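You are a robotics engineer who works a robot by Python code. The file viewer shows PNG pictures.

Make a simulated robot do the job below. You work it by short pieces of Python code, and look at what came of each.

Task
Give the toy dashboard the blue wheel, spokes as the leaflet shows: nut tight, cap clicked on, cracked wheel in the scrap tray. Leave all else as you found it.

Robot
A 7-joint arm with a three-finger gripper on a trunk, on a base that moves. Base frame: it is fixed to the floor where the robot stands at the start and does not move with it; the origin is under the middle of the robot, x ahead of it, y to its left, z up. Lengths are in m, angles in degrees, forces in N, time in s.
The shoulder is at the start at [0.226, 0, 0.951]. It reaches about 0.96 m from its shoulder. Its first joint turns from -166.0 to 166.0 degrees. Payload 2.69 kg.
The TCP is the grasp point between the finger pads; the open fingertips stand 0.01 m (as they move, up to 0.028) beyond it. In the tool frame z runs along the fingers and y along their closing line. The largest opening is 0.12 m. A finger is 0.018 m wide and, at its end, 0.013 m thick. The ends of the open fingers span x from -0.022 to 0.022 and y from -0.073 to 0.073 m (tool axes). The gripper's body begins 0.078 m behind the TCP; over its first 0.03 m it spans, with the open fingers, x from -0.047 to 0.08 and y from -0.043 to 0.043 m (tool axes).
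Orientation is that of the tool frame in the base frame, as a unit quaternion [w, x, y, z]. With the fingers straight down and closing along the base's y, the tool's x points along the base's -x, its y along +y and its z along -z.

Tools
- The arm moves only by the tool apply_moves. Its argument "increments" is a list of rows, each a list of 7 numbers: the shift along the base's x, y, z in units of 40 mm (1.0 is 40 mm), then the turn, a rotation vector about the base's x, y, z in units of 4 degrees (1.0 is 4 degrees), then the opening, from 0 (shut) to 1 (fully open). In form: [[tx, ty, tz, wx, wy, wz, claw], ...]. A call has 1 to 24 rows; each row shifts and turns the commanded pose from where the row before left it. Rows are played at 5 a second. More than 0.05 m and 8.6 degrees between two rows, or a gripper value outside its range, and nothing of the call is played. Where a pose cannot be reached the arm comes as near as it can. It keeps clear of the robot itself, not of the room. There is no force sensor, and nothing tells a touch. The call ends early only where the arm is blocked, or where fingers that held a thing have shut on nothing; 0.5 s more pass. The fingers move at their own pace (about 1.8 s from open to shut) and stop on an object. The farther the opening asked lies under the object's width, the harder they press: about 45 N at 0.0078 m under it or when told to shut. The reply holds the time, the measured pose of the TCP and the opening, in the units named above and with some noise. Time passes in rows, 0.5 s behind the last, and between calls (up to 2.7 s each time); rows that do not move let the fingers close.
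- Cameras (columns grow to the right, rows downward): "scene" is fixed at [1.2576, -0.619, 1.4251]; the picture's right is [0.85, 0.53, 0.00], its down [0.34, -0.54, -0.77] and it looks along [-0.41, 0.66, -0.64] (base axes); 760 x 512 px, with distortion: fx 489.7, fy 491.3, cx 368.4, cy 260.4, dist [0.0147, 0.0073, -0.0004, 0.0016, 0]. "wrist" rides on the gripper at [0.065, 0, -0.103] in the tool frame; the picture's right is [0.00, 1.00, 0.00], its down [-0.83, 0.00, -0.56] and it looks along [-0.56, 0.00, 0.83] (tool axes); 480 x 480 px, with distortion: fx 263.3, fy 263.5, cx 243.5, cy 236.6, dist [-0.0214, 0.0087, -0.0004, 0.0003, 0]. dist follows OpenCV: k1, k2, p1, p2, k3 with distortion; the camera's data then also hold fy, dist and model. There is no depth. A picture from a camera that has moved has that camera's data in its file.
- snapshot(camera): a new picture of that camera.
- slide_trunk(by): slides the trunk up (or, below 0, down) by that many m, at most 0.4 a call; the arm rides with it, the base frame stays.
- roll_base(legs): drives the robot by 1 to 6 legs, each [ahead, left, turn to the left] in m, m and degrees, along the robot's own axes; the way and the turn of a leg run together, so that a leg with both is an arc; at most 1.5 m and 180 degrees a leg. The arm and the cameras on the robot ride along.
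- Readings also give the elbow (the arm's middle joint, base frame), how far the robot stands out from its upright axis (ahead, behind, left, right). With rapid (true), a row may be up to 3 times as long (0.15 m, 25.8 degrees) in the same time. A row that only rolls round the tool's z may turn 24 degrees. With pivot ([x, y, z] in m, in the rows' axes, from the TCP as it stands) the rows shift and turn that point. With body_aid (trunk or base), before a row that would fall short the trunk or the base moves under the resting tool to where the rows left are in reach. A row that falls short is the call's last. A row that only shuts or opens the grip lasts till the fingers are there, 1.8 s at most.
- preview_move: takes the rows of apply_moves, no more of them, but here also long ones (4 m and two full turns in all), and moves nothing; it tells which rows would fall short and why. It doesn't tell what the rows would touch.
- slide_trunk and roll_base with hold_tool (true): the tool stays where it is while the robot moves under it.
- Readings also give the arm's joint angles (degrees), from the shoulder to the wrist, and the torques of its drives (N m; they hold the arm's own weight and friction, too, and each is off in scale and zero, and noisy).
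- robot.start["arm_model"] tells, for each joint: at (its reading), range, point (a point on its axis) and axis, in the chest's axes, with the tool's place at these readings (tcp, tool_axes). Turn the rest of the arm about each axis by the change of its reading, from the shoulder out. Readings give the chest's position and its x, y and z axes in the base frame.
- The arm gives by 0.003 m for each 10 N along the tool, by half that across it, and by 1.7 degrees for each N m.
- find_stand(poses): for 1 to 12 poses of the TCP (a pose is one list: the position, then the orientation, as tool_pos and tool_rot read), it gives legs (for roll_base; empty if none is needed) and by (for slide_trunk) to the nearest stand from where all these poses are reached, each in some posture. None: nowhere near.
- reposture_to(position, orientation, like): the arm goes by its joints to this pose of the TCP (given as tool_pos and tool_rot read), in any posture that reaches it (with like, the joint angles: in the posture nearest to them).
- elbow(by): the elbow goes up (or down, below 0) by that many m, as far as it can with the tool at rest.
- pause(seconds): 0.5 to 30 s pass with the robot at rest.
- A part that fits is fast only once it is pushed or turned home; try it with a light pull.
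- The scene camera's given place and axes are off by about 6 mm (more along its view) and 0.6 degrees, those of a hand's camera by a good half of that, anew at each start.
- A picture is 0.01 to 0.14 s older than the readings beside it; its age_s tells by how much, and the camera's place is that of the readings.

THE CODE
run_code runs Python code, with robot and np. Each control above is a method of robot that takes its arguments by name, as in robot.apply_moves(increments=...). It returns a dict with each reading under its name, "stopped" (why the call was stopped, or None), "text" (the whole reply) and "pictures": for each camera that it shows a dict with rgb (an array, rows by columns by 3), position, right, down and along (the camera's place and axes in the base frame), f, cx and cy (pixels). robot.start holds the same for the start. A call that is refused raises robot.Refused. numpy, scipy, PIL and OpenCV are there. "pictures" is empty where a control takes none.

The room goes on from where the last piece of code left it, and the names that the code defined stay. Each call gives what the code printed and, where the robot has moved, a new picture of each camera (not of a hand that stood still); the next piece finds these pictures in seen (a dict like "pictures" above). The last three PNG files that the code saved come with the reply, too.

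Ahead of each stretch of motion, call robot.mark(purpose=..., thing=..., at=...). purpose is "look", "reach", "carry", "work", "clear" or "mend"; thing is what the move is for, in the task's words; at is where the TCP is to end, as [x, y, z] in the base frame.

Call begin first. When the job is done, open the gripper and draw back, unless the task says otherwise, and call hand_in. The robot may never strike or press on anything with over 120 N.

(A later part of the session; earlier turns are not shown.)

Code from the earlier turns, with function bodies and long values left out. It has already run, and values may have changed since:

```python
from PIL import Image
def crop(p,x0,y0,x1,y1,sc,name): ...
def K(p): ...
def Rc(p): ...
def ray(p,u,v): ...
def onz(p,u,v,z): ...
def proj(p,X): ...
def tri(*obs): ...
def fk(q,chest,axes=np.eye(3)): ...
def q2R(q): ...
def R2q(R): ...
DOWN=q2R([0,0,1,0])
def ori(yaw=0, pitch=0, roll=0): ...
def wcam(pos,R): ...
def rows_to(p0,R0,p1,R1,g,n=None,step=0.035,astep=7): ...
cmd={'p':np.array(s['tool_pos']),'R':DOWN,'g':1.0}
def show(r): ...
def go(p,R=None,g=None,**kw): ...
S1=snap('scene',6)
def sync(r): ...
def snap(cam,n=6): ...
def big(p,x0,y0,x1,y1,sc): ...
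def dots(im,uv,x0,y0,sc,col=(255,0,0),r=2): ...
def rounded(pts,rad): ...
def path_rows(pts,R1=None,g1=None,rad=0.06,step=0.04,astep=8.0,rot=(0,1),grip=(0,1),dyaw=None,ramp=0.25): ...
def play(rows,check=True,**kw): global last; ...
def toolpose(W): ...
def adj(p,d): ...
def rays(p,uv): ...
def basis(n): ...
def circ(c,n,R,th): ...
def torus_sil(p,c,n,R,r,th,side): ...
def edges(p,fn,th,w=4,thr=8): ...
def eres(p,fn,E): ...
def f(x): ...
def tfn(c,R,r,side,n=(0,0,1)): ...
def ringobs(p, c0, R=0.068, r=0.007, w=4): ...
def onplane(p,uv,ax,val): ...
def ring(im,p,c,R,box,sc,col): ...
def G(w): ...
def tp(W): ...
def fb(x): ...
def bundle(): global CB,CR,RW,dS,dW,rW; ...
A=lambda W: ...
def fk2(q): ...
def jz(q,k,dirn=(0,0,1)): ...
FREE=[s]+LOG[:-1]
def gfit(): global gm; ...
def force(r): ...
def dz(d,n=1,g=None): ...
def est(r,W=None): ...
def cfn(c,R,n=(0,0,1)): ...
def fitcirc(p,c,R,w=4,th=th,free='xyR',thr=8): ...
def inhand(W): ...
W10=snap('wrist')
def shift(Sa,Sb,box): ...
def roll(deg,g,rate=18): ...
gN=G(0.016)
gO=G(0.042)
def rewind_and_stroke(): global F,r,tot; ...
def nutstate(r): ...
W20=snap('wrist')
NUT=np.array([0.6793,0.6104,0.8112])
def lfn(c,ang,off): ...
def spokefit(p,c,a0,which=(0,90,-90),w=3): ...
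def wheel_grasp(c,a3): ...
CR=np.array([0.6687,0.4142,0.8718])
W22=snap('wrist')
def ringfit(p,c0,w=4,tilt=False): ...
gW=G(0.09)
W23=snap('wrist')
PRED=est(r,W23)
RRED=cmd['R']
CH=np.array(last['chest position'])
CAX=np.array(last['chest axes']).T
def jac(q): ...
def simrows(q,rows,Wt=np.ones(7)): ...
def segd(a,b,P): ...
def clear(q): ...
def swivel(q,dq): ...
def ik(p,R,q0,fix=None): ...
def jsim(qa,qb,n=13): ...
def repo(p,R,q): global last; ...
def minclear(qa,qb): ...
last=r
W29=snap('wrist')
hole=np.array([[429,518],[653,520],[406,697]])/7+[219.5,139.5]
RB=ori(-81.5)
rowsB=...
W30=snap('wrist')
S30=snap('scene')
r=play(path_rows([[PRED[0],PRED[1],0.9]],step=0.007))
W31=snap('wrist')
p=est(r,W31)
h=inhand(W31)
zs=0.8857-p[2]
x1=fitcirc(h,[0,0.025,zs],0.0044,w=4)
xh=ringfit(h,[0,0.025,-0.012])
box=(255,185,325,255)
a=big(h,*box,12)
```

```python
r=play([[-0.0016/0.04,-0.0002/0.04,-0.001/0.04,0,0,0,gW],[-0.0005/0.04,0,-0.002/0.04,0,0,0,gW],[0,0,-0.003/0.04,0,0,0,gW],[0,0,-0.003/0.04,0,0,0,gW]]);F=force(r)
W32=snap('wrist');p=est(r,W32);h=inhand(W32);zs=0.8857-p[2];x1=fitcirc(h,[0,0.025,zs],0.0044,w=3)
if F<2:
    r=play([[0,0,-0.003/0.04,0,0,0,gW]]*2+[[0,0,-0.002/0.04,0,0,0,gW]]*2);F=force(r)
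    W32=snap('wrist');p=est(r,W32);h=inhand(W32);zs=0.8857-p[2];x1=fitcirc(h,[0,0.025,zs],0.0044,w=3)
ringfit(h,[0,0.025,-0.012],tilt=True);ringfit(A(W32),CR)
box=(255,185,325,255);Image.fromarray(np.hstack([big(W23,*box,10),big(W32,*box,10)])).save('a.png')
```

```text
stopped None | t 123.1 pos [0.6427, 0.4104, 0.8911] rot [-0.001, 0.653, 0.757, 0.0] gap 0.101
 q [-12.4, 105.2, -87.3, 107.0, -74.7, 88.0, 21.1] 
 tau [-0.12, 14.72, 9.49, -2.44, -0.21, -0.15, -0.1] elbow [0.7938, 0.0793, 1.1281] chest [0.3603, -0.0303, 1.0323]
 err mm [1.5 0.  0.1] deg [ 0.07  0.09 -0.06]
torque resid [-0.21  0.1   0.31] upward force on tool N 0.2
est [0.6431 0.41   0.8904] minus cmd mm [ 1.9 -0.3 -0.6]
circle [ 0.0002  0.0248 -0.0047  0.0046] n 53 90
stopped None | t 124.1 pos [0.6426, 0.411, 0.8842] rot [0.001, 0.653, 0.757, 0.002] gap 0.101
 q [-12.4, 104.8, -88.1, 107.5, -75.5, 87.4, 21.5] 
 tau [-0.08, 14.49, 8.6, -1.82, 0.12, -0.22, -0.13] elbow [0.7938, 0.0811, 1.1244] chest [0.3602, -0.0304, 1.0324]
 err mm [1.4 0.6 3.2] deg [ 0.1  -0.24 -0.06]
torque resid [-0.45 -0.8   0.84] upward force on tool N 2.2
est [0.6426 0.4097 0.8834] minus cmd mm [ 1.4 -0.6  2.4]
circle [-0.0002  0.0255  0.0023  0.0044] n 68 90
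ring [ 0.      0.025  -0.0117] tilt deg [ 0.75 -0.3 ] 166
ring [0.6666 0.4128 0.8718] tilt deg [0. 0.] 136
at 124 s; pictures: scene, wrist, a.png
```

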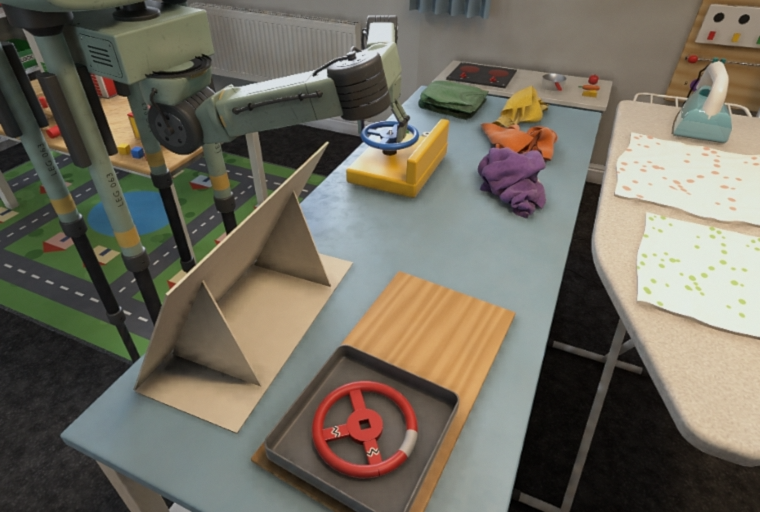

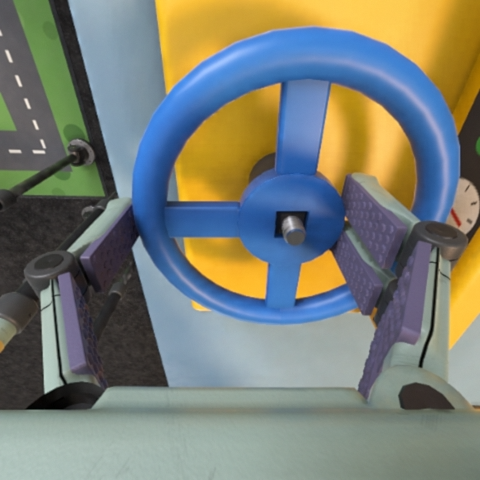

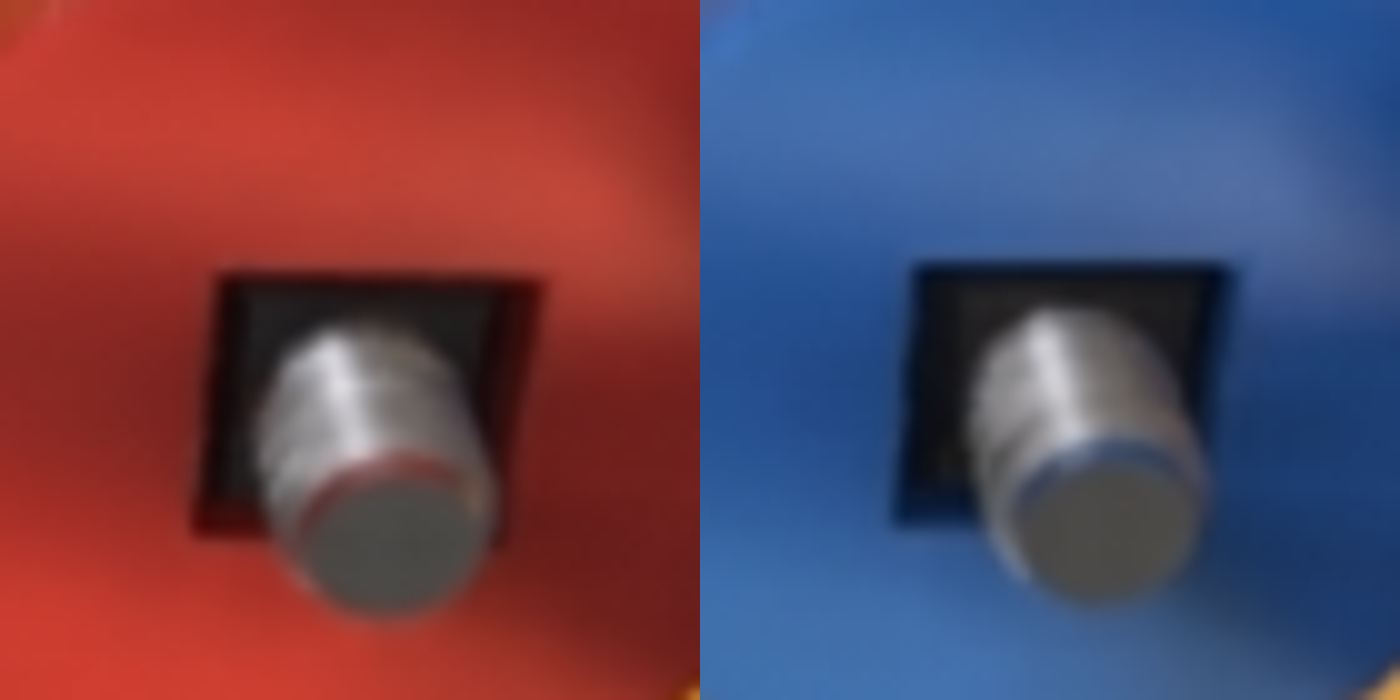

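```python
robot.mark(purpose='clear',thing='blue wheel',at=[PRED[0],PRED[1],0.96])
r=play([[0.0003/0.04,0,0.0015/0.04,0,0,0,gW],[0,0,0,0,0,0,G(0.113)]])
W33=snap('wrist');p=est(r,W33)
for W in(W22,W33):
    h=inhand(W);xh=ringfit(h,[0,0.026,-0.0115]);x1=fitcirc(h,[xh[0],xh[1],xh[2]+0.0141],0.0044,w=3);print('stud - ring',(x1[:2]-xh[:2])*1000)
cmd['p']=cmd['p']+[0.0012,-0.0003,-0.0004]
robot.mark(purpose='reach',thing='nut',at=NUT.tolist())
rows=path_rows([[cmd['p'][0],cmd['p'][1],0.965],[NUT[0],NUT[1],0.965],[NUT[0],NUT[1],0.84]],ori(5),G(0.046),rad=[0.04,0.06],step=0.04,rot=(0.12,0.9),grip=(0.15,0.55),ramp=0.25,astep=8.4);print(len(rows))
r=play(rows);force(r)
W34=snap('wrist');p=est(r,W34);h=inhand(W34);x1=fitcirc(h,[0,0,NUT[2]-0.015-p[2]],0.0052,w=4)
box=(170,120,310,260);a=big(h,*box,6);ring(a,h,x1[:3],x1[3],box,6,(255,0,0));Image.fromarray(a).save('a.png')
```

```text
stopped None | t 124.8 pos [0.6426, 0.4109, 0.8842] rot [0.001, 0.653, 0.757, 0.001] gap 0.1132
 q [-12.4, 104.8, -88.1, 107.5, -75.5, 87.4, 21.5] 
 tau [0.37, 14.59, 9.44, -2.73, -0.12, -0.11, -0.18] elbow [0.7938, 0.0811, 1.1244] chest [0.3602, -0.0303, 1.0323]
 err mm [1.1 0.5 1.7] deg [ 0.01 -0.16 -0.06]
est [0.6426 0.4097 0.8833] minus cmd mm [ 1.1 -0.6  0.8]
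ring [ 0.0011  0.0273 -0.0116] tilt deg [0. 0.] 150
circle [0.0013 0.0271 0.0025 0.0044] n 78 90
stud - ring [ 0.2012 -0.1416]
ring [-0.0002  0.0251 -0.012 ] tilt deg [0. 0.] 156
circle [-0.0001  0.0257  0.0021  0.0044] n 75 90
stud - ring [0.1334 0.5367]
17
stopped None | t 128.5 pos [0.6791, 0.61, 0.8418] rot [-0.001, -0.042, 0.999, -0.001] gap 0.0459
 q [-44.8, 94.9, -91.5, 52.3, -85.1, 91.9, -87.5] 
 tau [0.42, 23.49, 7.58, -0.61, -0.07, -0.17, -0.07] elbow [0.6902, 0.251, 1.063] chest [0.3603, -0.0302, 1.0323]
 err mm [-0.2 -0.4  1.8] deg [-0.12  0.11 -0.19]
torque resid [0.27 0.03 0.53] upward force on tool N -0.3
est [0.6792 0.61   0.8414] minus cmd mm [-0.1 -0.4  1.4]
circle [ 0.0001 -0.0013 -0.0452  0.0042] n 27 90
at 129 s; pictures: scene, wrist, a.png
```

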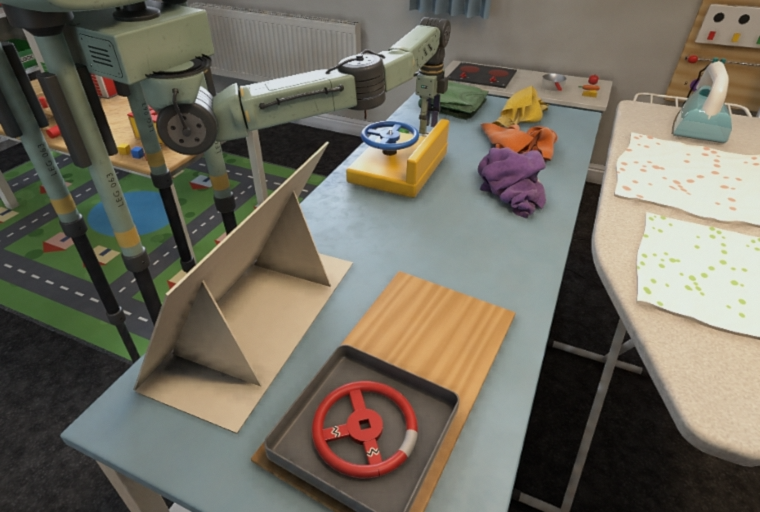

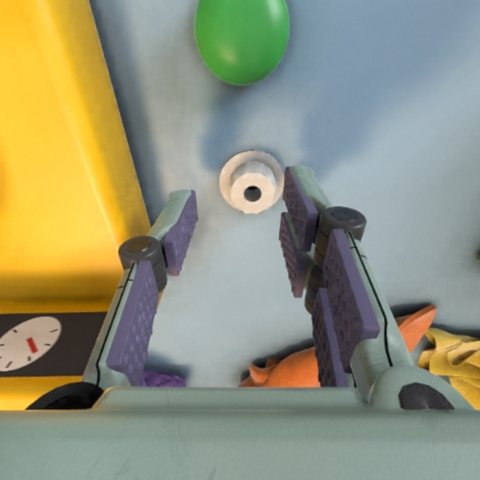

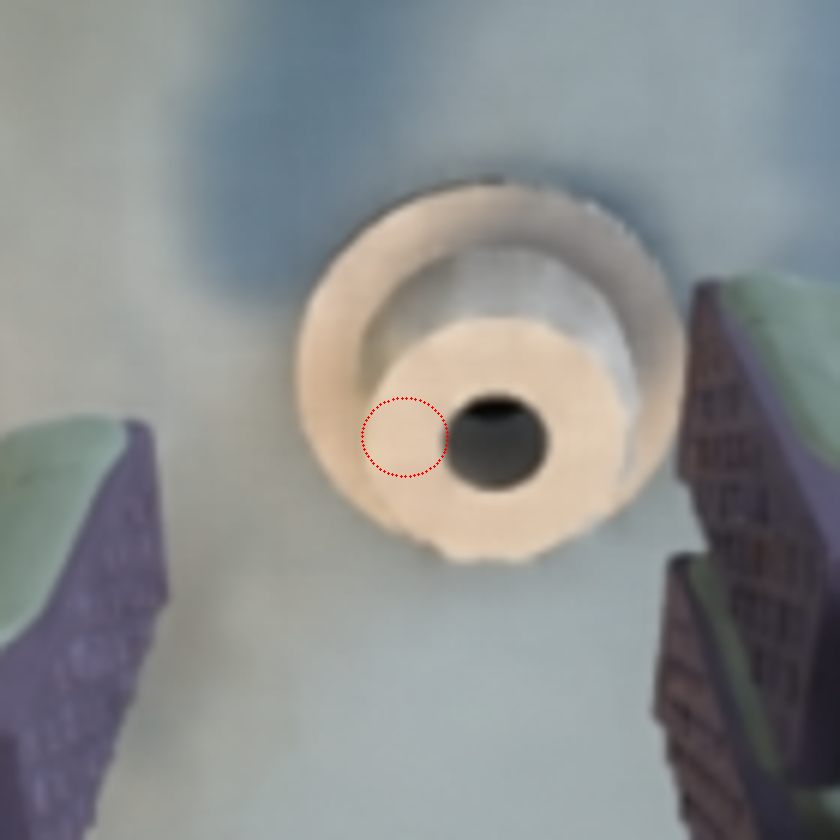

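```python
zt=NUT[2]-0.015-p[2];x1=fitcirc(h,onz(h,252,193.3,zt),0.0052,w=3)
def h2b(v): return (cmd['R']*DOWN.inv()).apply([v[0],v[1],0])
cmd['p']=p-[0,0,0.0006];tg=p+h2b(x1[:2]);tg[2]=0.8114;print(tg)
r=play(path_rows([[tg[0],tg[1],0.83],tg],rad=0.006,step=0.012))
W35=snap('wrist');p=est(r,W35);h=inhand(W35);x1=fitcirc(h,[0,0,0.7962-p[2]],0.0052,w=5);force(r)
assert np.linalg.norm(x1[:2])<0.004
d=h2b(x1[:2]) if abs(x1[0])>0.0008 else np.zeros(3)
r=play(([[*(d/0.04),0,0,0,cmd['g']]] if d.any() else [])+[[0,0,0,0,0,0,gN]]);force(r)
W36=snap('wrist');p=est(r,W36);h=inhand(W36);xn=fitcirc(h,[0,0,0.7962-p[2]],0.0052,w=4)
Image.fromarray(np.hstack([big(W20,170,140,310,280,5),big(W36,170,140,310,280,5)])).save('a.png')
```

```text
circle [ 0.0008  0.0077 -0.0452  0.0052] n 90 90
[0.6793 0.6177 0.8114]
stopped None | t 129.5 pos [0.679, 0.6184, 0.8108] rot [0.0, -0.042, 0.999, -0.001] gap 0.0459
 q [-46.5, 92.5, -92.7, 49.4, -86.2, 89.7, -88.8] 
 tau [0.18, 23.66, 6.95, -0.93, -0.09, -0.17, -0.12] elbow [0.6797, 0.2553, 1.0437] chest [0.3603, -0.0303, 1.0323]
 err mm [-0.3  0.7 -0.6] deg [-0.11 -0.   -0.19]
est [0.6791 0.6181 0.8109] minus cmd mm [-0.2  0.4 -0.5]
circle [-0.0007 -0.0001 -0.0147  0.0052] n 90 90
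torque resid [ 0.07 -0.31  0.07] upward force on tool N 0.1
stopped None | t 130.7 pos [0.6789, 0.6184, 0.8109] rot [0.0, -0.042, 0.999, -0.001] gap 0.0284
 q [-46.5, 92.5, -92.7, 49.4, -86.2, 89.7, -88.8] 
 tau [-0.08, 23.36, 7.01, -1.0, -0.05, -0.11, -0.11] elbow [0.6797, 0.2553, 1.0437] chest [0.3603, -0.0303, 1.0323]
 err mm [-0.4  0.7 -0.5] deg [-0.11 -0.   -0.19]
torque resid [-0.23 -0.25  0.  ] upward force on tool N 0.5
est [0.679  0.6181 0.8109] minus cmd mm [-0.3  0.4 -0.5]
circle [-0.0007  0.0005 -0.0147  0.0052] n 90 90
at 131 s; pictures: scene, wrist, a.png
```

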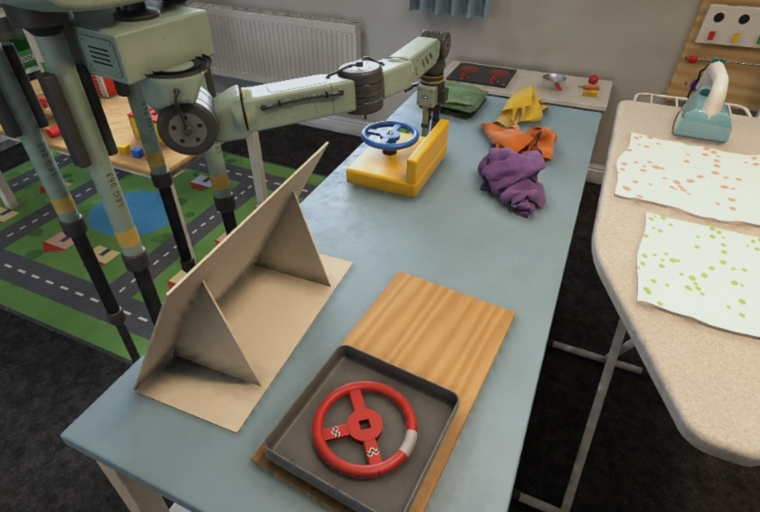

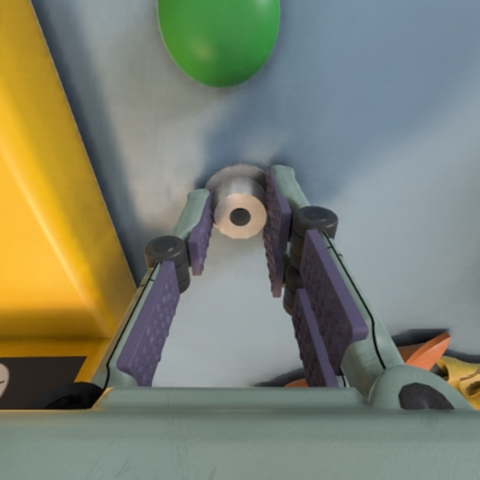

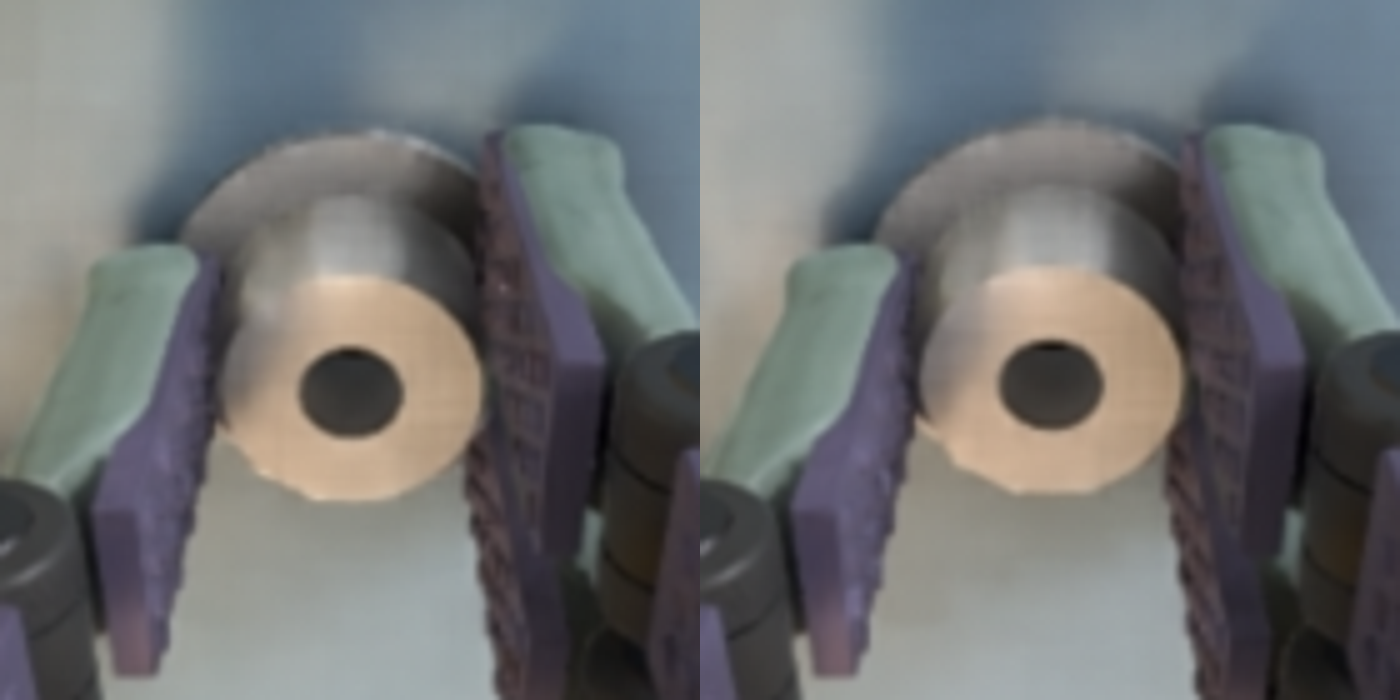

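```python
AX=np.array([0.6678,0.4137])
robot.mark(purpose='carry',thing='nut',at=[AX[0],AX[1],0.915])
r=robot.elbow(by=0.06);cmd['p']=(est(r)+p)/2
rows=path_rows([[cmd['p'][0],cmd['p'][1],0.975],[AX[0],AX[1],0.97],[AX[0],AX[1],0.927]],dyaw=95,rad=[0.06,0.03],step=0.04,rot=(0.1,0.95),ramp=0.25,astep=8.4);print(len(rows))
r=play(rows);force(r)
def studoff(W,p):
    h=inhand(W);xn=fitcirc(h,[-0.0005,0.0003,-0.0147],0.0052,w=3);xh=ringfit(h,[0,0,0.8718-p[2]])
    d=h2b(xh[:2]-[0,0.0003]-xn[:2])+[0.0006,0.0001,0];print('stud minus nut, base mm',(d*1000).round(2),'ring z',xh[2]);return d,xh[2]
W37=snap('wrist');p=est(r,W37);d,zr=studoff(W37,p)
```

```text
est [0.6794 0.6182 0.8103] minus cmd mm [ 0.   0.4 -1.1]
17
stopped None | t 135.6 pos [0.6687, 0.4137, 0.9275] rot [0.001, 0.766, -0.643, 0.001] gap 0.0284
 q [-11.6, 105.6, -83.4, 102.4, -73.3, 93.0, -164.5] 
 tau [0.55, 15.86, 9.67, -2.61, -0.04, -0.07, -0.1] elbow [0.7907, 0.0766, 1.1349] chest [0.3613, -0.0298, 1.0337]
 err mm [0.9 0.  0.5] deg [-0.16 -0.01 -0.02]
torque resid [0.5  0.26 0.26] upward force on tool N -0.9
est [0.6684 0.4135 0.9277] minus cmd mm [ 0.6 -0.2  0.7]
circle [-0.0008  0.0005 -0.0147  0.0052] n 90 90
ring [ 0.0002  0.0005 -0.0566] tilt deg [0. 0.] 163
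stud minus nut, base mm [0.74 1.1  0.  ] ring z -0.0565595720381352
at 136 s; pictures: scene, wrist
```

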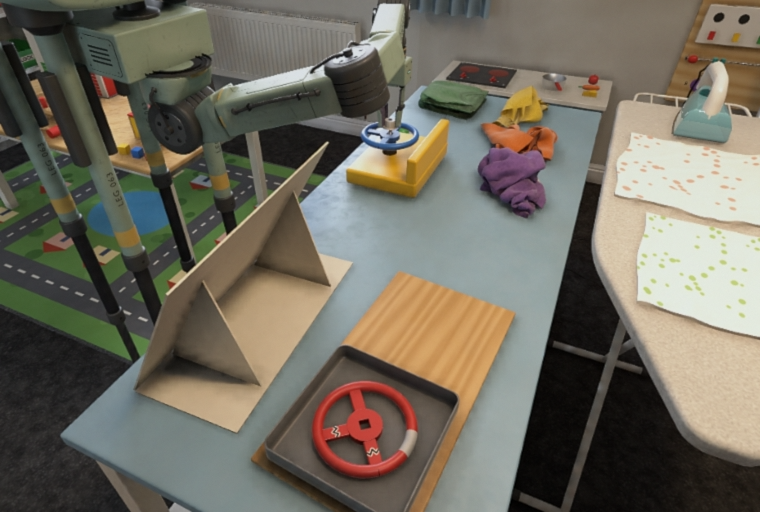

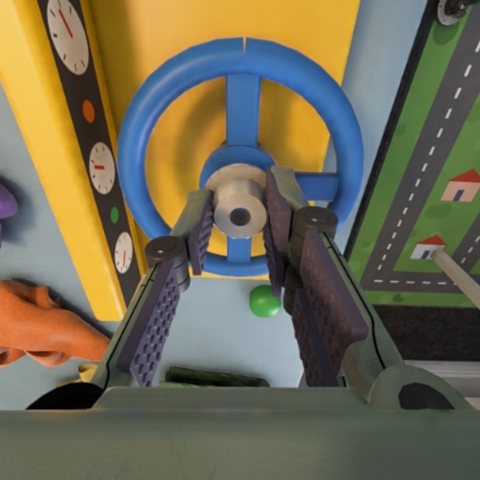

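```python
FREE.append(last);gfit()
r=play([[d[0]/0.04,d[1]/0.04,-0.003/0.04,0,0,0,gN],[0,0,-0.003/0.04,0,0,0,gN]]);force(r)
W38=snap('wrist');p=est(r,W38);d,zr=studoff(W38,p)
dd=-(-0.0432-zr)-0.0012
r=play([[d[0]/0.04,d[1]/0.04,-0.0005/0.04,0,0,0,gN]]+[[0,0,(dd+0.0005)/4/0.04,0,0,0,gN]]*4);F=force(r)
W39=snap('wrist');p=est(r,W39);d,zr=studoff(W39,p)
Image.fromarray(np.hstack([big(W38,170,140,310,280,5),big(W39,170,140,310,280,5)])).save('a.png')
```

```text
stopped None | t 136.3 pos [0.6686, 0.4146, 0.9221] rot [0.001, 0.766, -0.643, 0.001] gap 0.0284
 q [-11.7, 105.1, -84.0, 102.4, -73.9, 92.6, -164.6] 
 tau [-0.15, 15.57, 9.6, -2.57, -0.15, -0.17, -0.11] elbow [0.7897, 0.0759, 1.1306] chest [0.3613, -0.0298, 1.0337]
 err mm [ 0.1 -0.2  1.1] deg [-0.16 -0.01 -0.02]
torque resid [0.08 0.13 0.2 ] upward force on tool N -0.2
est [0.6695 0.4145 0.9216] minus cmd mm [ 1.  -0.3  0.6]
circle [-0.0008  0.0005 -0.0147  0.0052] n 90 90
ring [-0.0002  0.0019 -0.0503] tilt deg [0. 0.] 152
stud minus nut, base mm [-0.54  0.51  0.  ] ring z -0.050281764451045076
stopped None | t 137.5 pos [0.6665, 0.4163, 0.9155] rot [0.001, 0.766, -0.643, 0.002] gap 0.0284
 q [-11.9, 104.7, -84.6, 102.8, -74.5, 92.0, -164.2] 
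 tau [0.5, 14.77, 9.14, -2.48, -0.16, -0.25, -0.14] elbow [0.7951, 0.0794, 1.1263] chest [0.3613, -0.0299, 1.0337]
 err mm [-1.5  1.   2.8] deg [-0.24 -0.1  -0.02]
torque resid [-0.74 -0.35  0.22] upward force on tool N 1.6
est [0.667  0.4159 0.9148] minus cmd mm [-1.   0.5  2.1]
circle [-0.0008  0.0005 -0.0147  0.0052] n 90 90
ring [-0.0009  0.001  -0.0431] tilt deg [0. 0.] 155
stud minus nut, base mm [ 0.48 -0.07  0.  ] ring z -0.04309420725956773
at 138 s; pictures: scene, wrist, a.png
```

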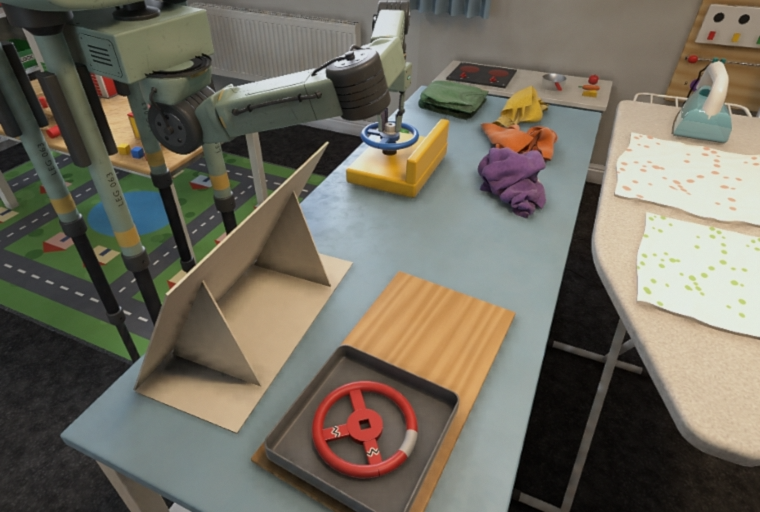

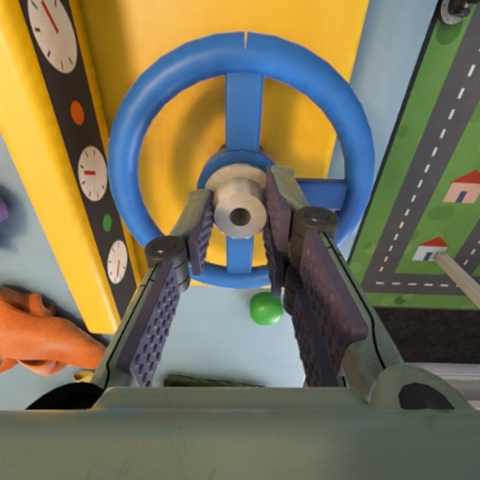

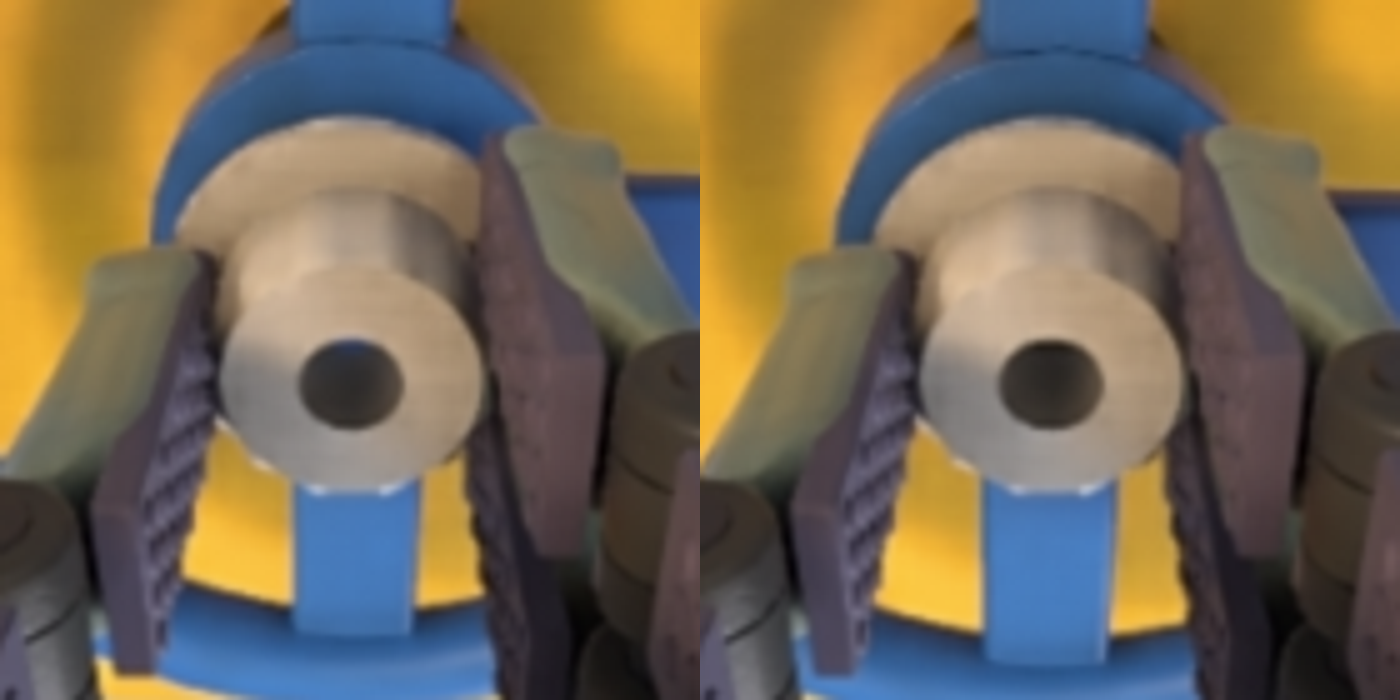

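```python
robot.mark(purpose='work',thing='nut',at=[AX[0],AX[1],0.909])
def cw(total):
    hlf=(total-10)/2
    return [[0,0,-0.0007/0.04,0,0,-4/4,gN],[0,0,-0.0005/0.04,0,0,-6/4,gN]]+roll(-(total-10),gN,20)
def st(r):
    F=force(r);W=snap('wrist',4);p=est(r,W);d,zr=studoff(W,p);return W,p,zr
r=play(cw(324));W40,p,zr=st(r);TOT=324
S40=snap('scene');print(shift(S1,S40,(300,236,364,300)),shift(S1,S40,(380,160,444,200)))
```

```text
stopped None | t 141.7 pos [0.6685, 0.4151, 0.9139] rot [-0.001, 0.928, -0.373, -0.001] gap 0.0284
 q [-11.3, 110.9, -89.6, 103.0, -69.4, 85.5, 157.5] 
 tau [0.89, 14.87, 7.98, -4.04, -0.38, -0.38, -0.07] elbow [0.7839, 0.0704, 1.1628] chest [0.3611, -0.03, 1.0339]
 err mm [ 0.5 -0.2  2.4] deg [0.15 0.06 0.21]
torque resid [-0.21 -1.22 -0.55] upward force on tool N 1.9
est [0.6676 0.4155 0.9136] minus cmd mm [-0.4  0.2  2.1]
circle [-0.0007  0.0006 -0.0147  0.0052] n 90 90
ring [-0.0009  0.001  -0.0418] tilt deg [0. 0.] 164
stud minus nut, base mm [ 0.65 -0.15  0.  ] ring z -0.04181042505042845
[0.06 0.04] [-1.22 -0.24]
at 142 s; pictures: scene, wrist
```

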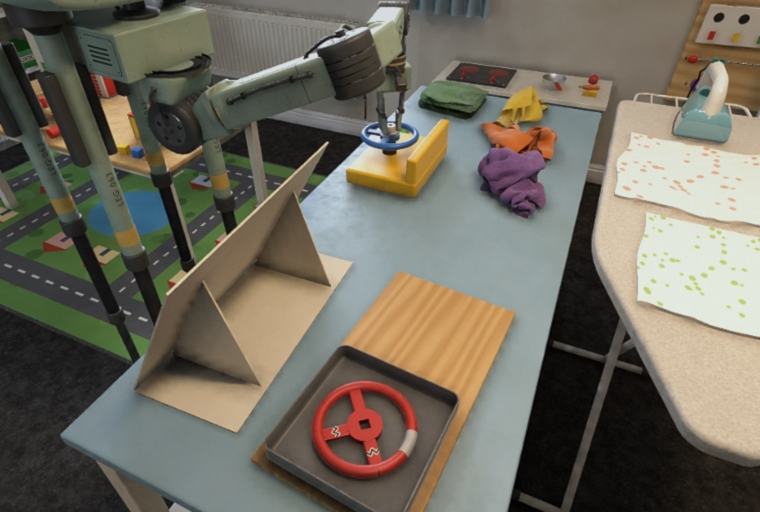

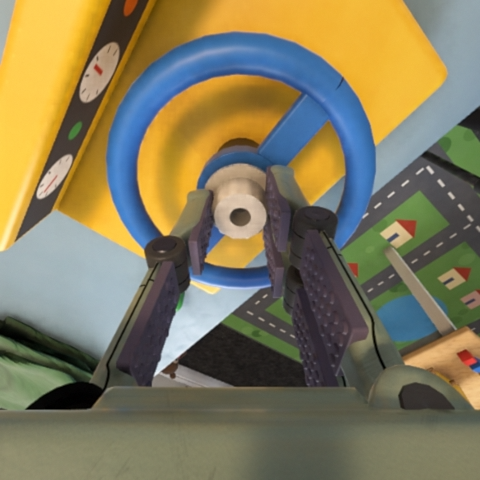

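```python
def regrip(zfix):
    r=play(([[0,0,zfix/0.04,0,0,0,gN]] if abs(zfix)>0.0004 else [])+[[0,0,0,0,0,0,gO]]+roll(326,gO,23.5))
    if r['elbow'][2]<1.108: r=robot.elbow(by=max(0.025,1.122-r['elbow'][2]))
    W=snap('wrist',3);h=inhand(W);x1=fitcirc(h,[0,0,-0.0147],0.0052,w=5)
    assert np.linalg.norm(x1[:2])<0.0035 and abs(x1[3]-0.0052)<0.0003
    d=h2b(x1[:2]-[-0.0003,0.0002])
    return ([[*(d/0.04),0,0,0,gO]] if np.linalg.norm(d)>0.0009 else [])+[[0,0,0,0,0,0,gN]]
for k in range(3):
    zwant=0.8718+0.0431-TOT/360*0.00145
    pre=regrip(zwant-cmd['p'][2]-0.0005 if k==0 else zwant-(0.8718-zr))
    r=play(pre+cw(326));TOT+=326;W41,p,zr=st(r);print('total',TOT,'\n')
S40=snap('scene');print(shift(S1,S40,(300,236,364,300)),shift(S1,S40,(380,160,444,200)))
Image.fromarray(np.hstack([big(W10,170,140,310,280,5),big(W41,170,140,310,280,5)])).save('a.png')
```

```text
stopped None | t 145.9 pos [0.669, 0.4151, 0.9143] rot [0.001, 0.778, -0.628, 0.001] gap 0.042
 q [-13.3, 95.3, -77.4, 102.8, -81.8, 101.2, -164.6] 
 tau [0.2, 16.59, 9.53, -1.33, -0.06, -0.05, -0.11] elbow [0.8004, 0.0884, 1.0746] chest [0.3617, -0.0298, 1.0345]
 err mm [ 1.  -0.2  1.2] deg [-0.16 -0.02  0.18]
circle [-0.0006  0.0006 -0.0147  0.0052] n 90 90
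stopped None | t 151.7 pos [0.6672, 0.4153, 0.9124] rot [0.0, 0.928, -0.374, -0.002] gap 0.0284
 q [-11.3, 110.0, -89.1, 103.1, -70.2, 86.3, 158.0] 
 tau [0.56, 15.96, 8.97, -4.78, -0.74, -0.4, -0.08] elbow [0.7846, 0.0729, 1.1566] chest [0.36, -0.0303, 1.0345]
 err mm [-0.8 -0.   0.5] deg [0.09 0.21 0.1 ]
torque resid [ 0.82 -0.28 -1.4 ] upward force on tool N -1.3
est [0.6674 0.415  0.9122] minus cmd mm [-0.6 -0.3  0.3]
circle [-0.0005  0.0006 -0.0147  0.0052] n 90 90
ring [-0.0006  0.0011 -0.0406] tilt deg [0. 0.] 164
stud minus nut, base mm [ 0.57 -0.07  0.  ] ring z -0.04059730686394454
total 650 

stopped None | t 155.8 pos [0.6684, 0.4146, 0.9135] rot [0.002, 0.779, -0.627, -0.002] gap 0.0422
 q [-13.2, 95.0, -77.3, 102.9, -82.0, 101.2, -164.8] 
 tau [-0.21, 15.95, 9.52, -1.39, -0.05, -0.02, -0.12] elbow [0.8005, 0.0871, 1.0749] chest [0.3601, -0.0293, 1.0344]
 err mm [ 0.4 -0.7  1.6] deg [-0.03  0.32  0.34]
circle [-0.0008  0.0005 -0.0147  0.0052] n 90 90
stopped None | t 161.7 pos [0.6669, 0.4162, 0.9111] rot [0.0, 0.926, -0.376, -0.001] gap 0.0284
 q [-11.4, 112.6, -91.4, 103.1, -68.0, 83.7, 157.5] 
 tau [0.87, 15.03, 7.54, -4.35, -0.62, -0.37, -0.08] elbow [0.7801, 0.0721, 1.1713] chest [0.3592, -0.0287, 1.0349]
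 err mm [-1.1  0.9  0.4] deg [ 0.04  0.11 -0.2 ]
torque resid [ 0.04 -1.53 -0.66] upward force on tool N 1.9
est [0.6663 0.4158 0.911 ] minus cmd mm [-1.7  0.5  0.3]
circle [-0.001   0.0006 -0.0147  0.0052] n 90 90
ring [-0.0006  0.001  -0.04  ] tilt deg [0. 0.] 163
stud minus nut, base mm [0.25 0.3  0.  ] ring z -0.039979969670967105
total 976 

stopped None | t 165.8 pos [0.6672, 0.4165, 0.9102] rot [0.0, 0.778, -0.628, -0.001] gap 0.042
 q [-13.1, 95.9, -78.4, 102.8, -81.4, 99.9, -164.8] 
 tau [-0.24, 15.77, 9.17, -1.62, -0.1, -0.04, -0.09] elbow [0.7995, 0.0887, 1.08] chest [0.3595, -0.0284, 1.0345]
 err mm [-0.8  1.2  0.3] deg [0.07 0.09 0.18]
circle [-0.0014  0.0011 -0.0147  0.0052] n 90 90
stopped None | t 171.7 pos [0.6677, 0.4145, 0.908] rot [0.001, 0.928, -0.374, -0.002] gap 0.0283
 q [-11.3, 110.6, -89.9, 103.3, -69.8, 85.3, 157.8] 
 tau [1.28, 15.36, 8.16, -2.3, 0.52, 0.76, -0.1] elbow [0.784, 0.0719, 1.1616] chest [0.3591, -0.0291, 1.0344]
 err mm [ 0.3  0.5 -0.7] deg [-0.02  0.26  0.1 ]
torque resid [ 0.27 -1.05  1.14] upward force on tool N 1.9
est [0.667  0.415  0.9087] minus cmd mm [-0.4  1.   0. ]
circle [ 0.      0.0006 -0.0147  0.0052] n 90 90
ring [-0.0002  0.0009 -0.0375] tilt deg [0. 0.] 167
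stud minus nut, base mm [ 0.76 -0.07  0.  ] ring z -0.03749166051707614
total 1302 

[ 0.09 -0.  ] [-1.21 -0.26]
at 172 s; pictures: scene, wrist, a.png
```

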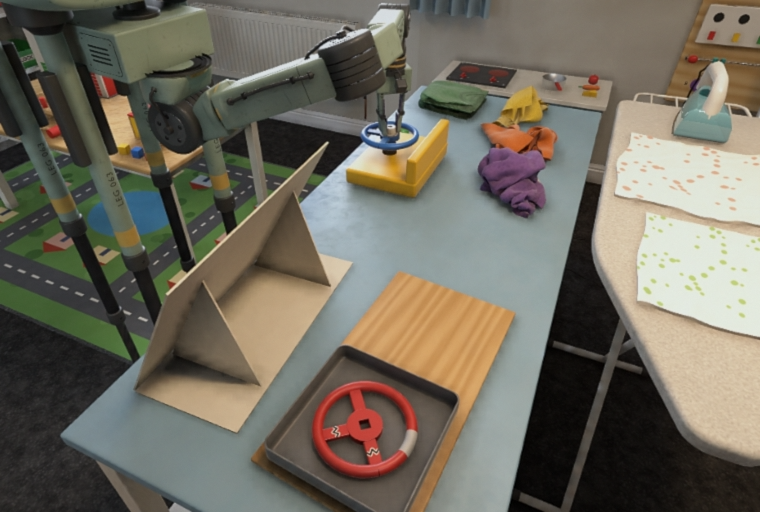

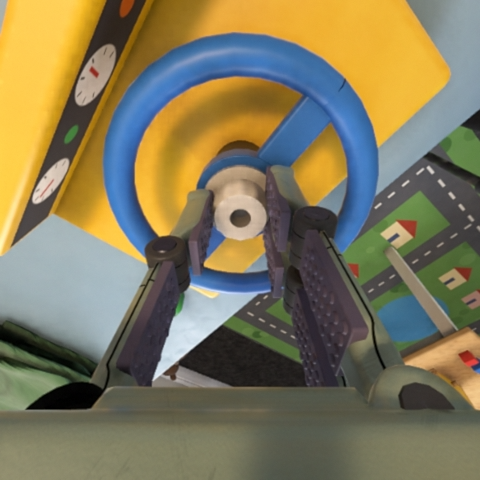

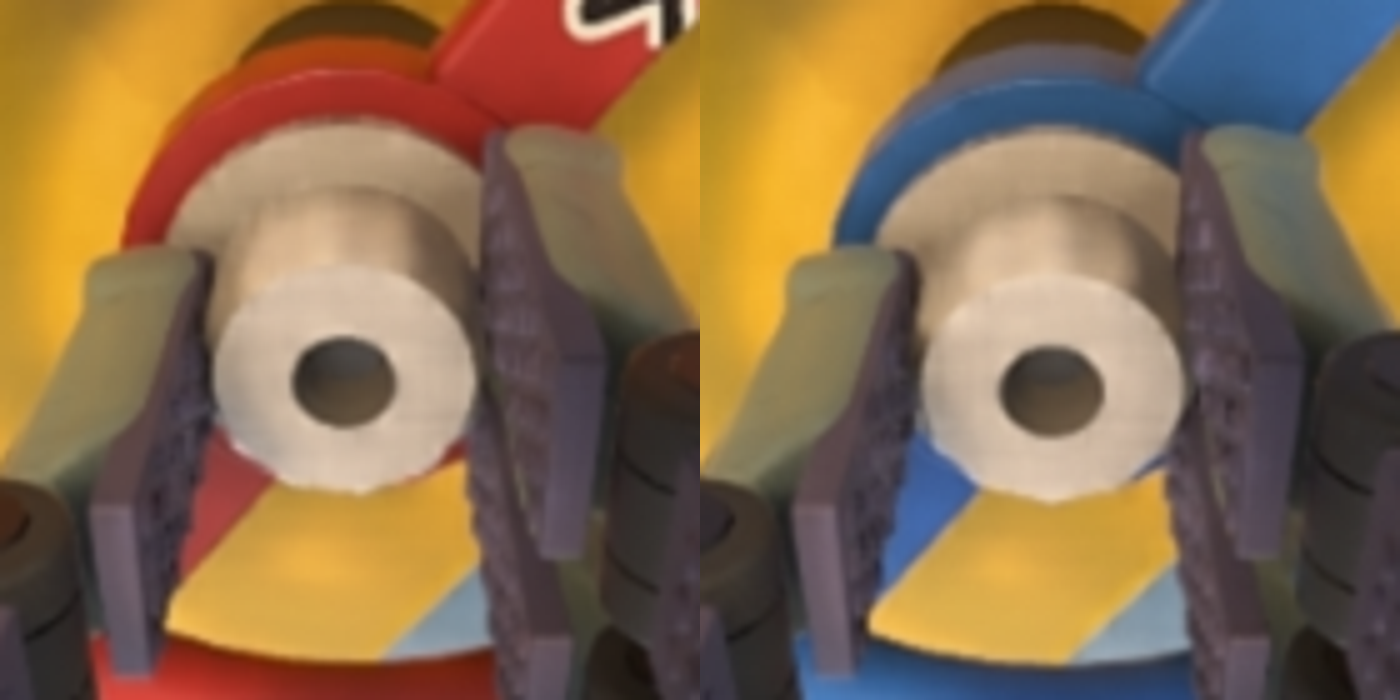

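```python
r=play([[0,0,0.0005/0.04,0,0,0,gN],[0,0,0,0,0,0,gO]]+roll(300,gO,23.5))
if r['elbow'][2]<1.108: r=robot.elbow(by=max(0.025,1.122-r['elbow'][2]))
W=snap('wrist',3);h=inhand(W);x1=fitcirc(h,[0,0,-0.0147],0.0052,w=5);ringfit(h,[0,0,-0.038])
assert np.linalg.norm(x1[:2])<0.0035
d=h2b(x1[:2]-[-0.0003,0.0002])
r=play(([[*(d/0.04),0,0,0,gO]] if np.linalg.norm(d)>0.0009 else [])+[[0,0,0,0,0,0,gN],[0,0,-0.0006/0.04,0,0,-5/4,gN]]+roll(-95,gN));TOT+=100
def tq(r):
    W=snap('wrist',3);c=ringfit(A(W),[AX[0],AX[1],0.8718]);a=spokefit(A(W),c[:3]+[0,0,0.002],188)
    ea=np.degrees((q2R(r['tool_rot'])*cmd['R'].inv()).as_rotvec())[2]
    print('>>> total',TOT,'tau7',r['joint torques'][6],'lag',round(ea,2),'spoke',round(a,2));return r['joint torques'][6]+0.12,a,W
t,a0,W42=tq(r);a=a0
while t<0.2 and a>a0-1.5 and r['joint angles'][6]<148:
    r=play([[0,0,0,0,0,-6/4,gN]]*2);TOT+=12;t,a,W43=tq(r)
Image.fromarray(np.hstack([big(W42,170,140,310,280,5),big(snap('wrist'),170,140,310,280,5)])).save('a.png')
```

```text
stopped None | t 175.7 pos [0.6674, 0.4148, 0.909] rot [-0.001, -0.617, 0.787, -0.001] gap 0.0422
 q [-12.8, 96.3, -78.7, 103.3, -81.1, 99.5, -138.6] 
 tau [-0.31, 15.79, 9.3, -1.68, -0.05, -0.06, -0.1] elbow [0.8016, 0.0848, 1.079] chest [0.359, -0.0294, 1.0339]
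 err mm [ 0.   0.8 -0.2] deg [-0.16  0.02  0.19]
circle [-0.     -0.0001 -0.0147  0.0052] n 82 90
ring [-0.0002  0.0003 -0.038 ] tilt deg [0. 0.] 153
stopped None | t 179.5 pos [0.6673, 0.415, 0.9089] rot [-0.002, 0.206, 0.979, 0.0] gap 0.0283
 q [-11.3, 107.9, -87.9, 103.4, -72.0, 87.8, -41.4] 
 tau [1.15, 15.87, 9.31, -3.92, -0.8, -0.44, -0.15] elbow [0.7891, 0.0717, 1.1475] chest [0.3603, -0.0295, 1.0346]
 err mm [-0.1  1.   0.3] deg [0.05 0.22 0.23]
ring [0.6667 0.4128 0.8727] tilt deg [0. 0.] 167
spoke angle 188.41 [ 0.0095 -0.0012  0.0004] 63
>>> total 1402 tau7 -0.15 lag 0.23 spoke 188.41
stopped None | t 180.2 pos [0.6673, 0.4149, 0.9089] rot [-0.001, 0.308, 0.951, 0.002] gap 0.0283
 q [-11.2, 109.1, -88.8, 103.5, -71.1, 86.6, -29.6] 
 tau [0.67, 15.69, 9.18, -3.95, -0.77, -0.46, -0.09] elbow [0.7872, 0.0735, 1.152] chest [0.3604, -0.0295, 1.0346]
 err mm [-0.1  0.9  0.3] deg [0.25 0.04 0.11]
ring [0.6663 0.4138 0.8709] tilt deg [0. 0.] 164
spoke angle 188.35 [ 0.0079  0.0008 -0.0007] 45
>>> total 1414 tau7 -0.09 lag 0.11 spoke 188.35
stopped None | t 181.3 pos [0.6672, 0.4149, 0.9088] rot [-0.001, 0.405, 0.914, 0.002] gap 0.0283
 q [-11.1, 109.1, -88.5, 103.6, -71.2, 86.7, -17.5] 
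 tau [0.58, 16.52, 10.4, -3.58, -0.22, -0.27, -0.01] elbow [0.7872, 0.0732, 1.1538] chest [0.361, -0.0289, 1.0332]
 err mm [-0.2  0.9  0.2] deg [0.26 0.01 0.2 ]
ring [0.6664 0.4128 0.872 ] tilt deg [0. 0.] 163
spoke angle 188.26 [ 0.0085  0.     -0.0002] 45
>>> total 1426 tau7 -0.01 lag 0.2 spoke 188.26
stopped None | t 182.1 pos [0.6672, 0.415, 0.9088] rot [0.0, 0.495, 0.869, 0.001] gap 0.0283
 q [-11.3, 110.3, -89.5, 103.5, -70.2, 85.8, -6.4] 
 tau [0.17, 16.37, 9.76, -4.37, -0.19, -0.07, 0.11] elbow [0.7822, 0.0705, 1.1618] chest [0.361, -0.0289, 1.0332]
 err mm [-0.2  1.   0.2] deg [ 0.1  -0.06  0.67]
ring [0.6668 0.4133 0.8724] tilt deg [0. 0.] 158
spoke angle 188.45 [ 0.0079  0.0008 -0.0007] 53
>>> total 1438 tau7 0.11 lag 0.67 spoke 188.45
at 182 s; pictures: scene, wrist, a.png
```

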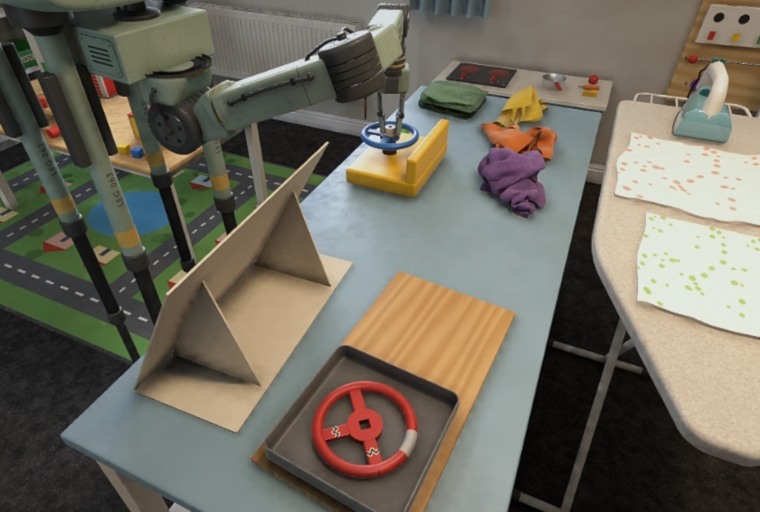

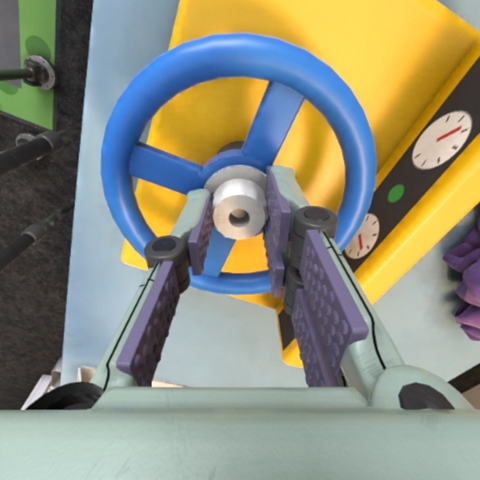

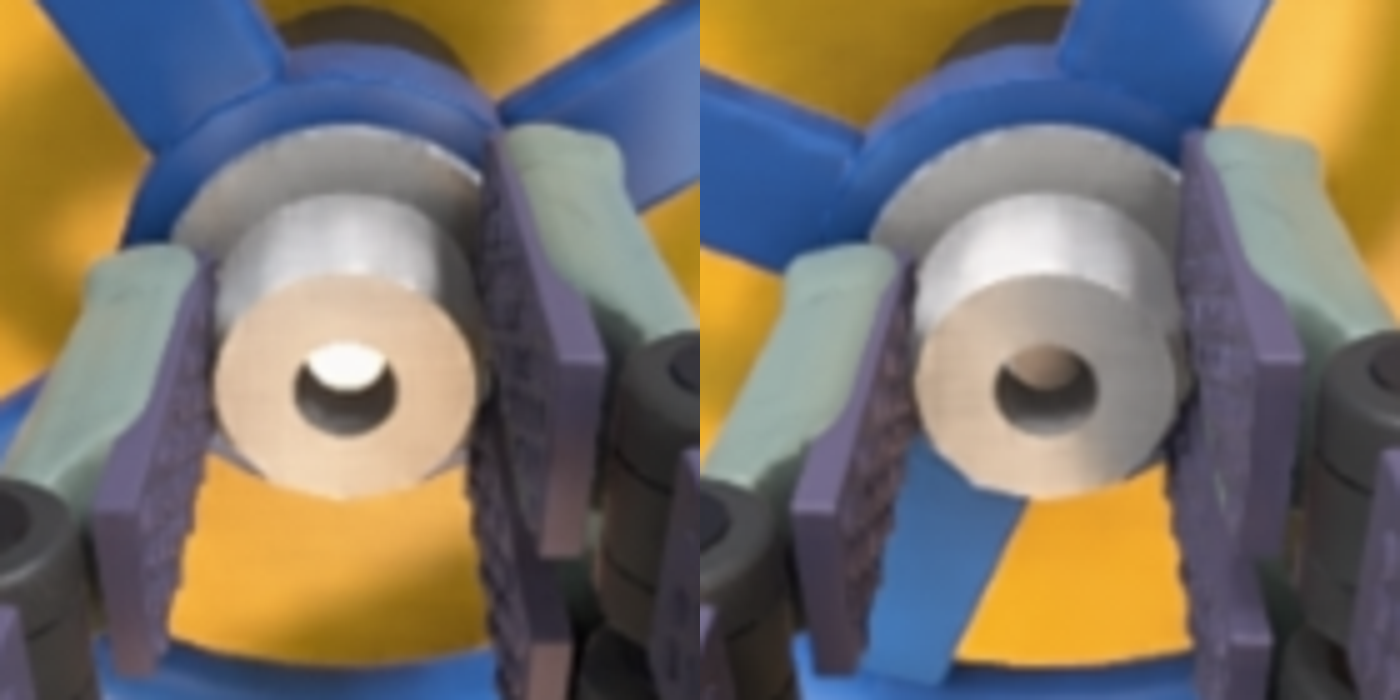

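```python
hist=[t]
for i in range(6):
    r=play([[0,0,0,0,0,-4/4,gN]]*2);TOT+=8;t,a,W43=tq(r);hist.append(t)
    if t>0.55 or a<a0-1.3 or (len(hist)>2 and t<hist[-3]+0.04):break
print(hist)
S44=snap('scene');print(shift(S1,S44,(380,160,444,200)))
Image.fromarray(np.hstack([big(W42,170,140,310,280,5),big(W43,170,140,310,280,5)])).save('a.png')
```

```text
stopped None | t 182.8 pos [0.6672, 0.4146, 0.9088] rot [0.001, 0.551, 0.835, 0.001] gap 0.0283
 q [-11.4, 108.0, -87.8, 103.5, -72.2, 88.0, 2.0] 
 tau [0.28, 16.43, 10.41, -3.99, -0.14, -0.51, 0.35] elbow [0.7893, 0.0738, 1.148] chest [0.3614, -0.0289, 1.0345]
 err mm [-0.2  0.6  0.2] deg [ 0.03 -0.16  1.16]
ring [0.6659 0.4138 0.8707] tilt deg [0. 0.] 164
spoke angle 188.41 [ 0.0089 -0.0003  0.0003] 69
>>> total 1446 tau7 0.35 lag 1.16 spoke 188.41
stopped None | t 183.5 pos [0.6669, 0.4148, 0.9093] rot [0.001, 0.61, 0.792, -0.002] gap 0.0283
 q [-11.5, 108.7, -88.4, 103.2, -71.3, 87.4, 9.7] 
 tau [1.1, 17.06, 10.69, -4.28, -0.17, -0.08, 0.36] elbow [0.7866, 0.0738, 1.1512] chest [0.3616, -0.0286, 1.0344]
 err mm [-0.5  0.8  0.7] deg [-0.25  0.05  0.79]
ring [0.6652 0.4139 0.8714] tilt deg [0. 0.] 158
spoke angle 187.55 [ 0.0088 -0.0001  0.0002] 75
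>>> total 1454 tau7 0.36 lag 0.79 spoke 187.55
stopped None | t 184.3 pos [0.6668, 0.415, 0.9094] rot [-0.002, 0.662, 0.749, 0.0] gap 0.0283
 q [-11.2, 109.4, -88.9, 103.4, -70.7, 86.3, 17.2] 
 tau [2.09, 16.79, 9.72, -4.03, -0.2, 0.49, 0.36] elbow [0.7864, 0.0729, 1.1525] chest [0.3614, -0.0286, 1.0345]
 err mm [-0.6  1.   0.8] deg [0.15 0.17 1.06]
ring [0.6663 0.4153 0.8716] tilt deg [0. 0.] 138
spoke angle 187.7 [ 0.0088 -0.0001  0.0001] 76
>>> total 1462 tau7 0.36 lag 1.06 spoke 187.7
[0.22999999999999998, 0.47, 0.48, 0.48]
[-1.53 -0.24]
at 184 s; pictures: scene, wrist, a.png
```

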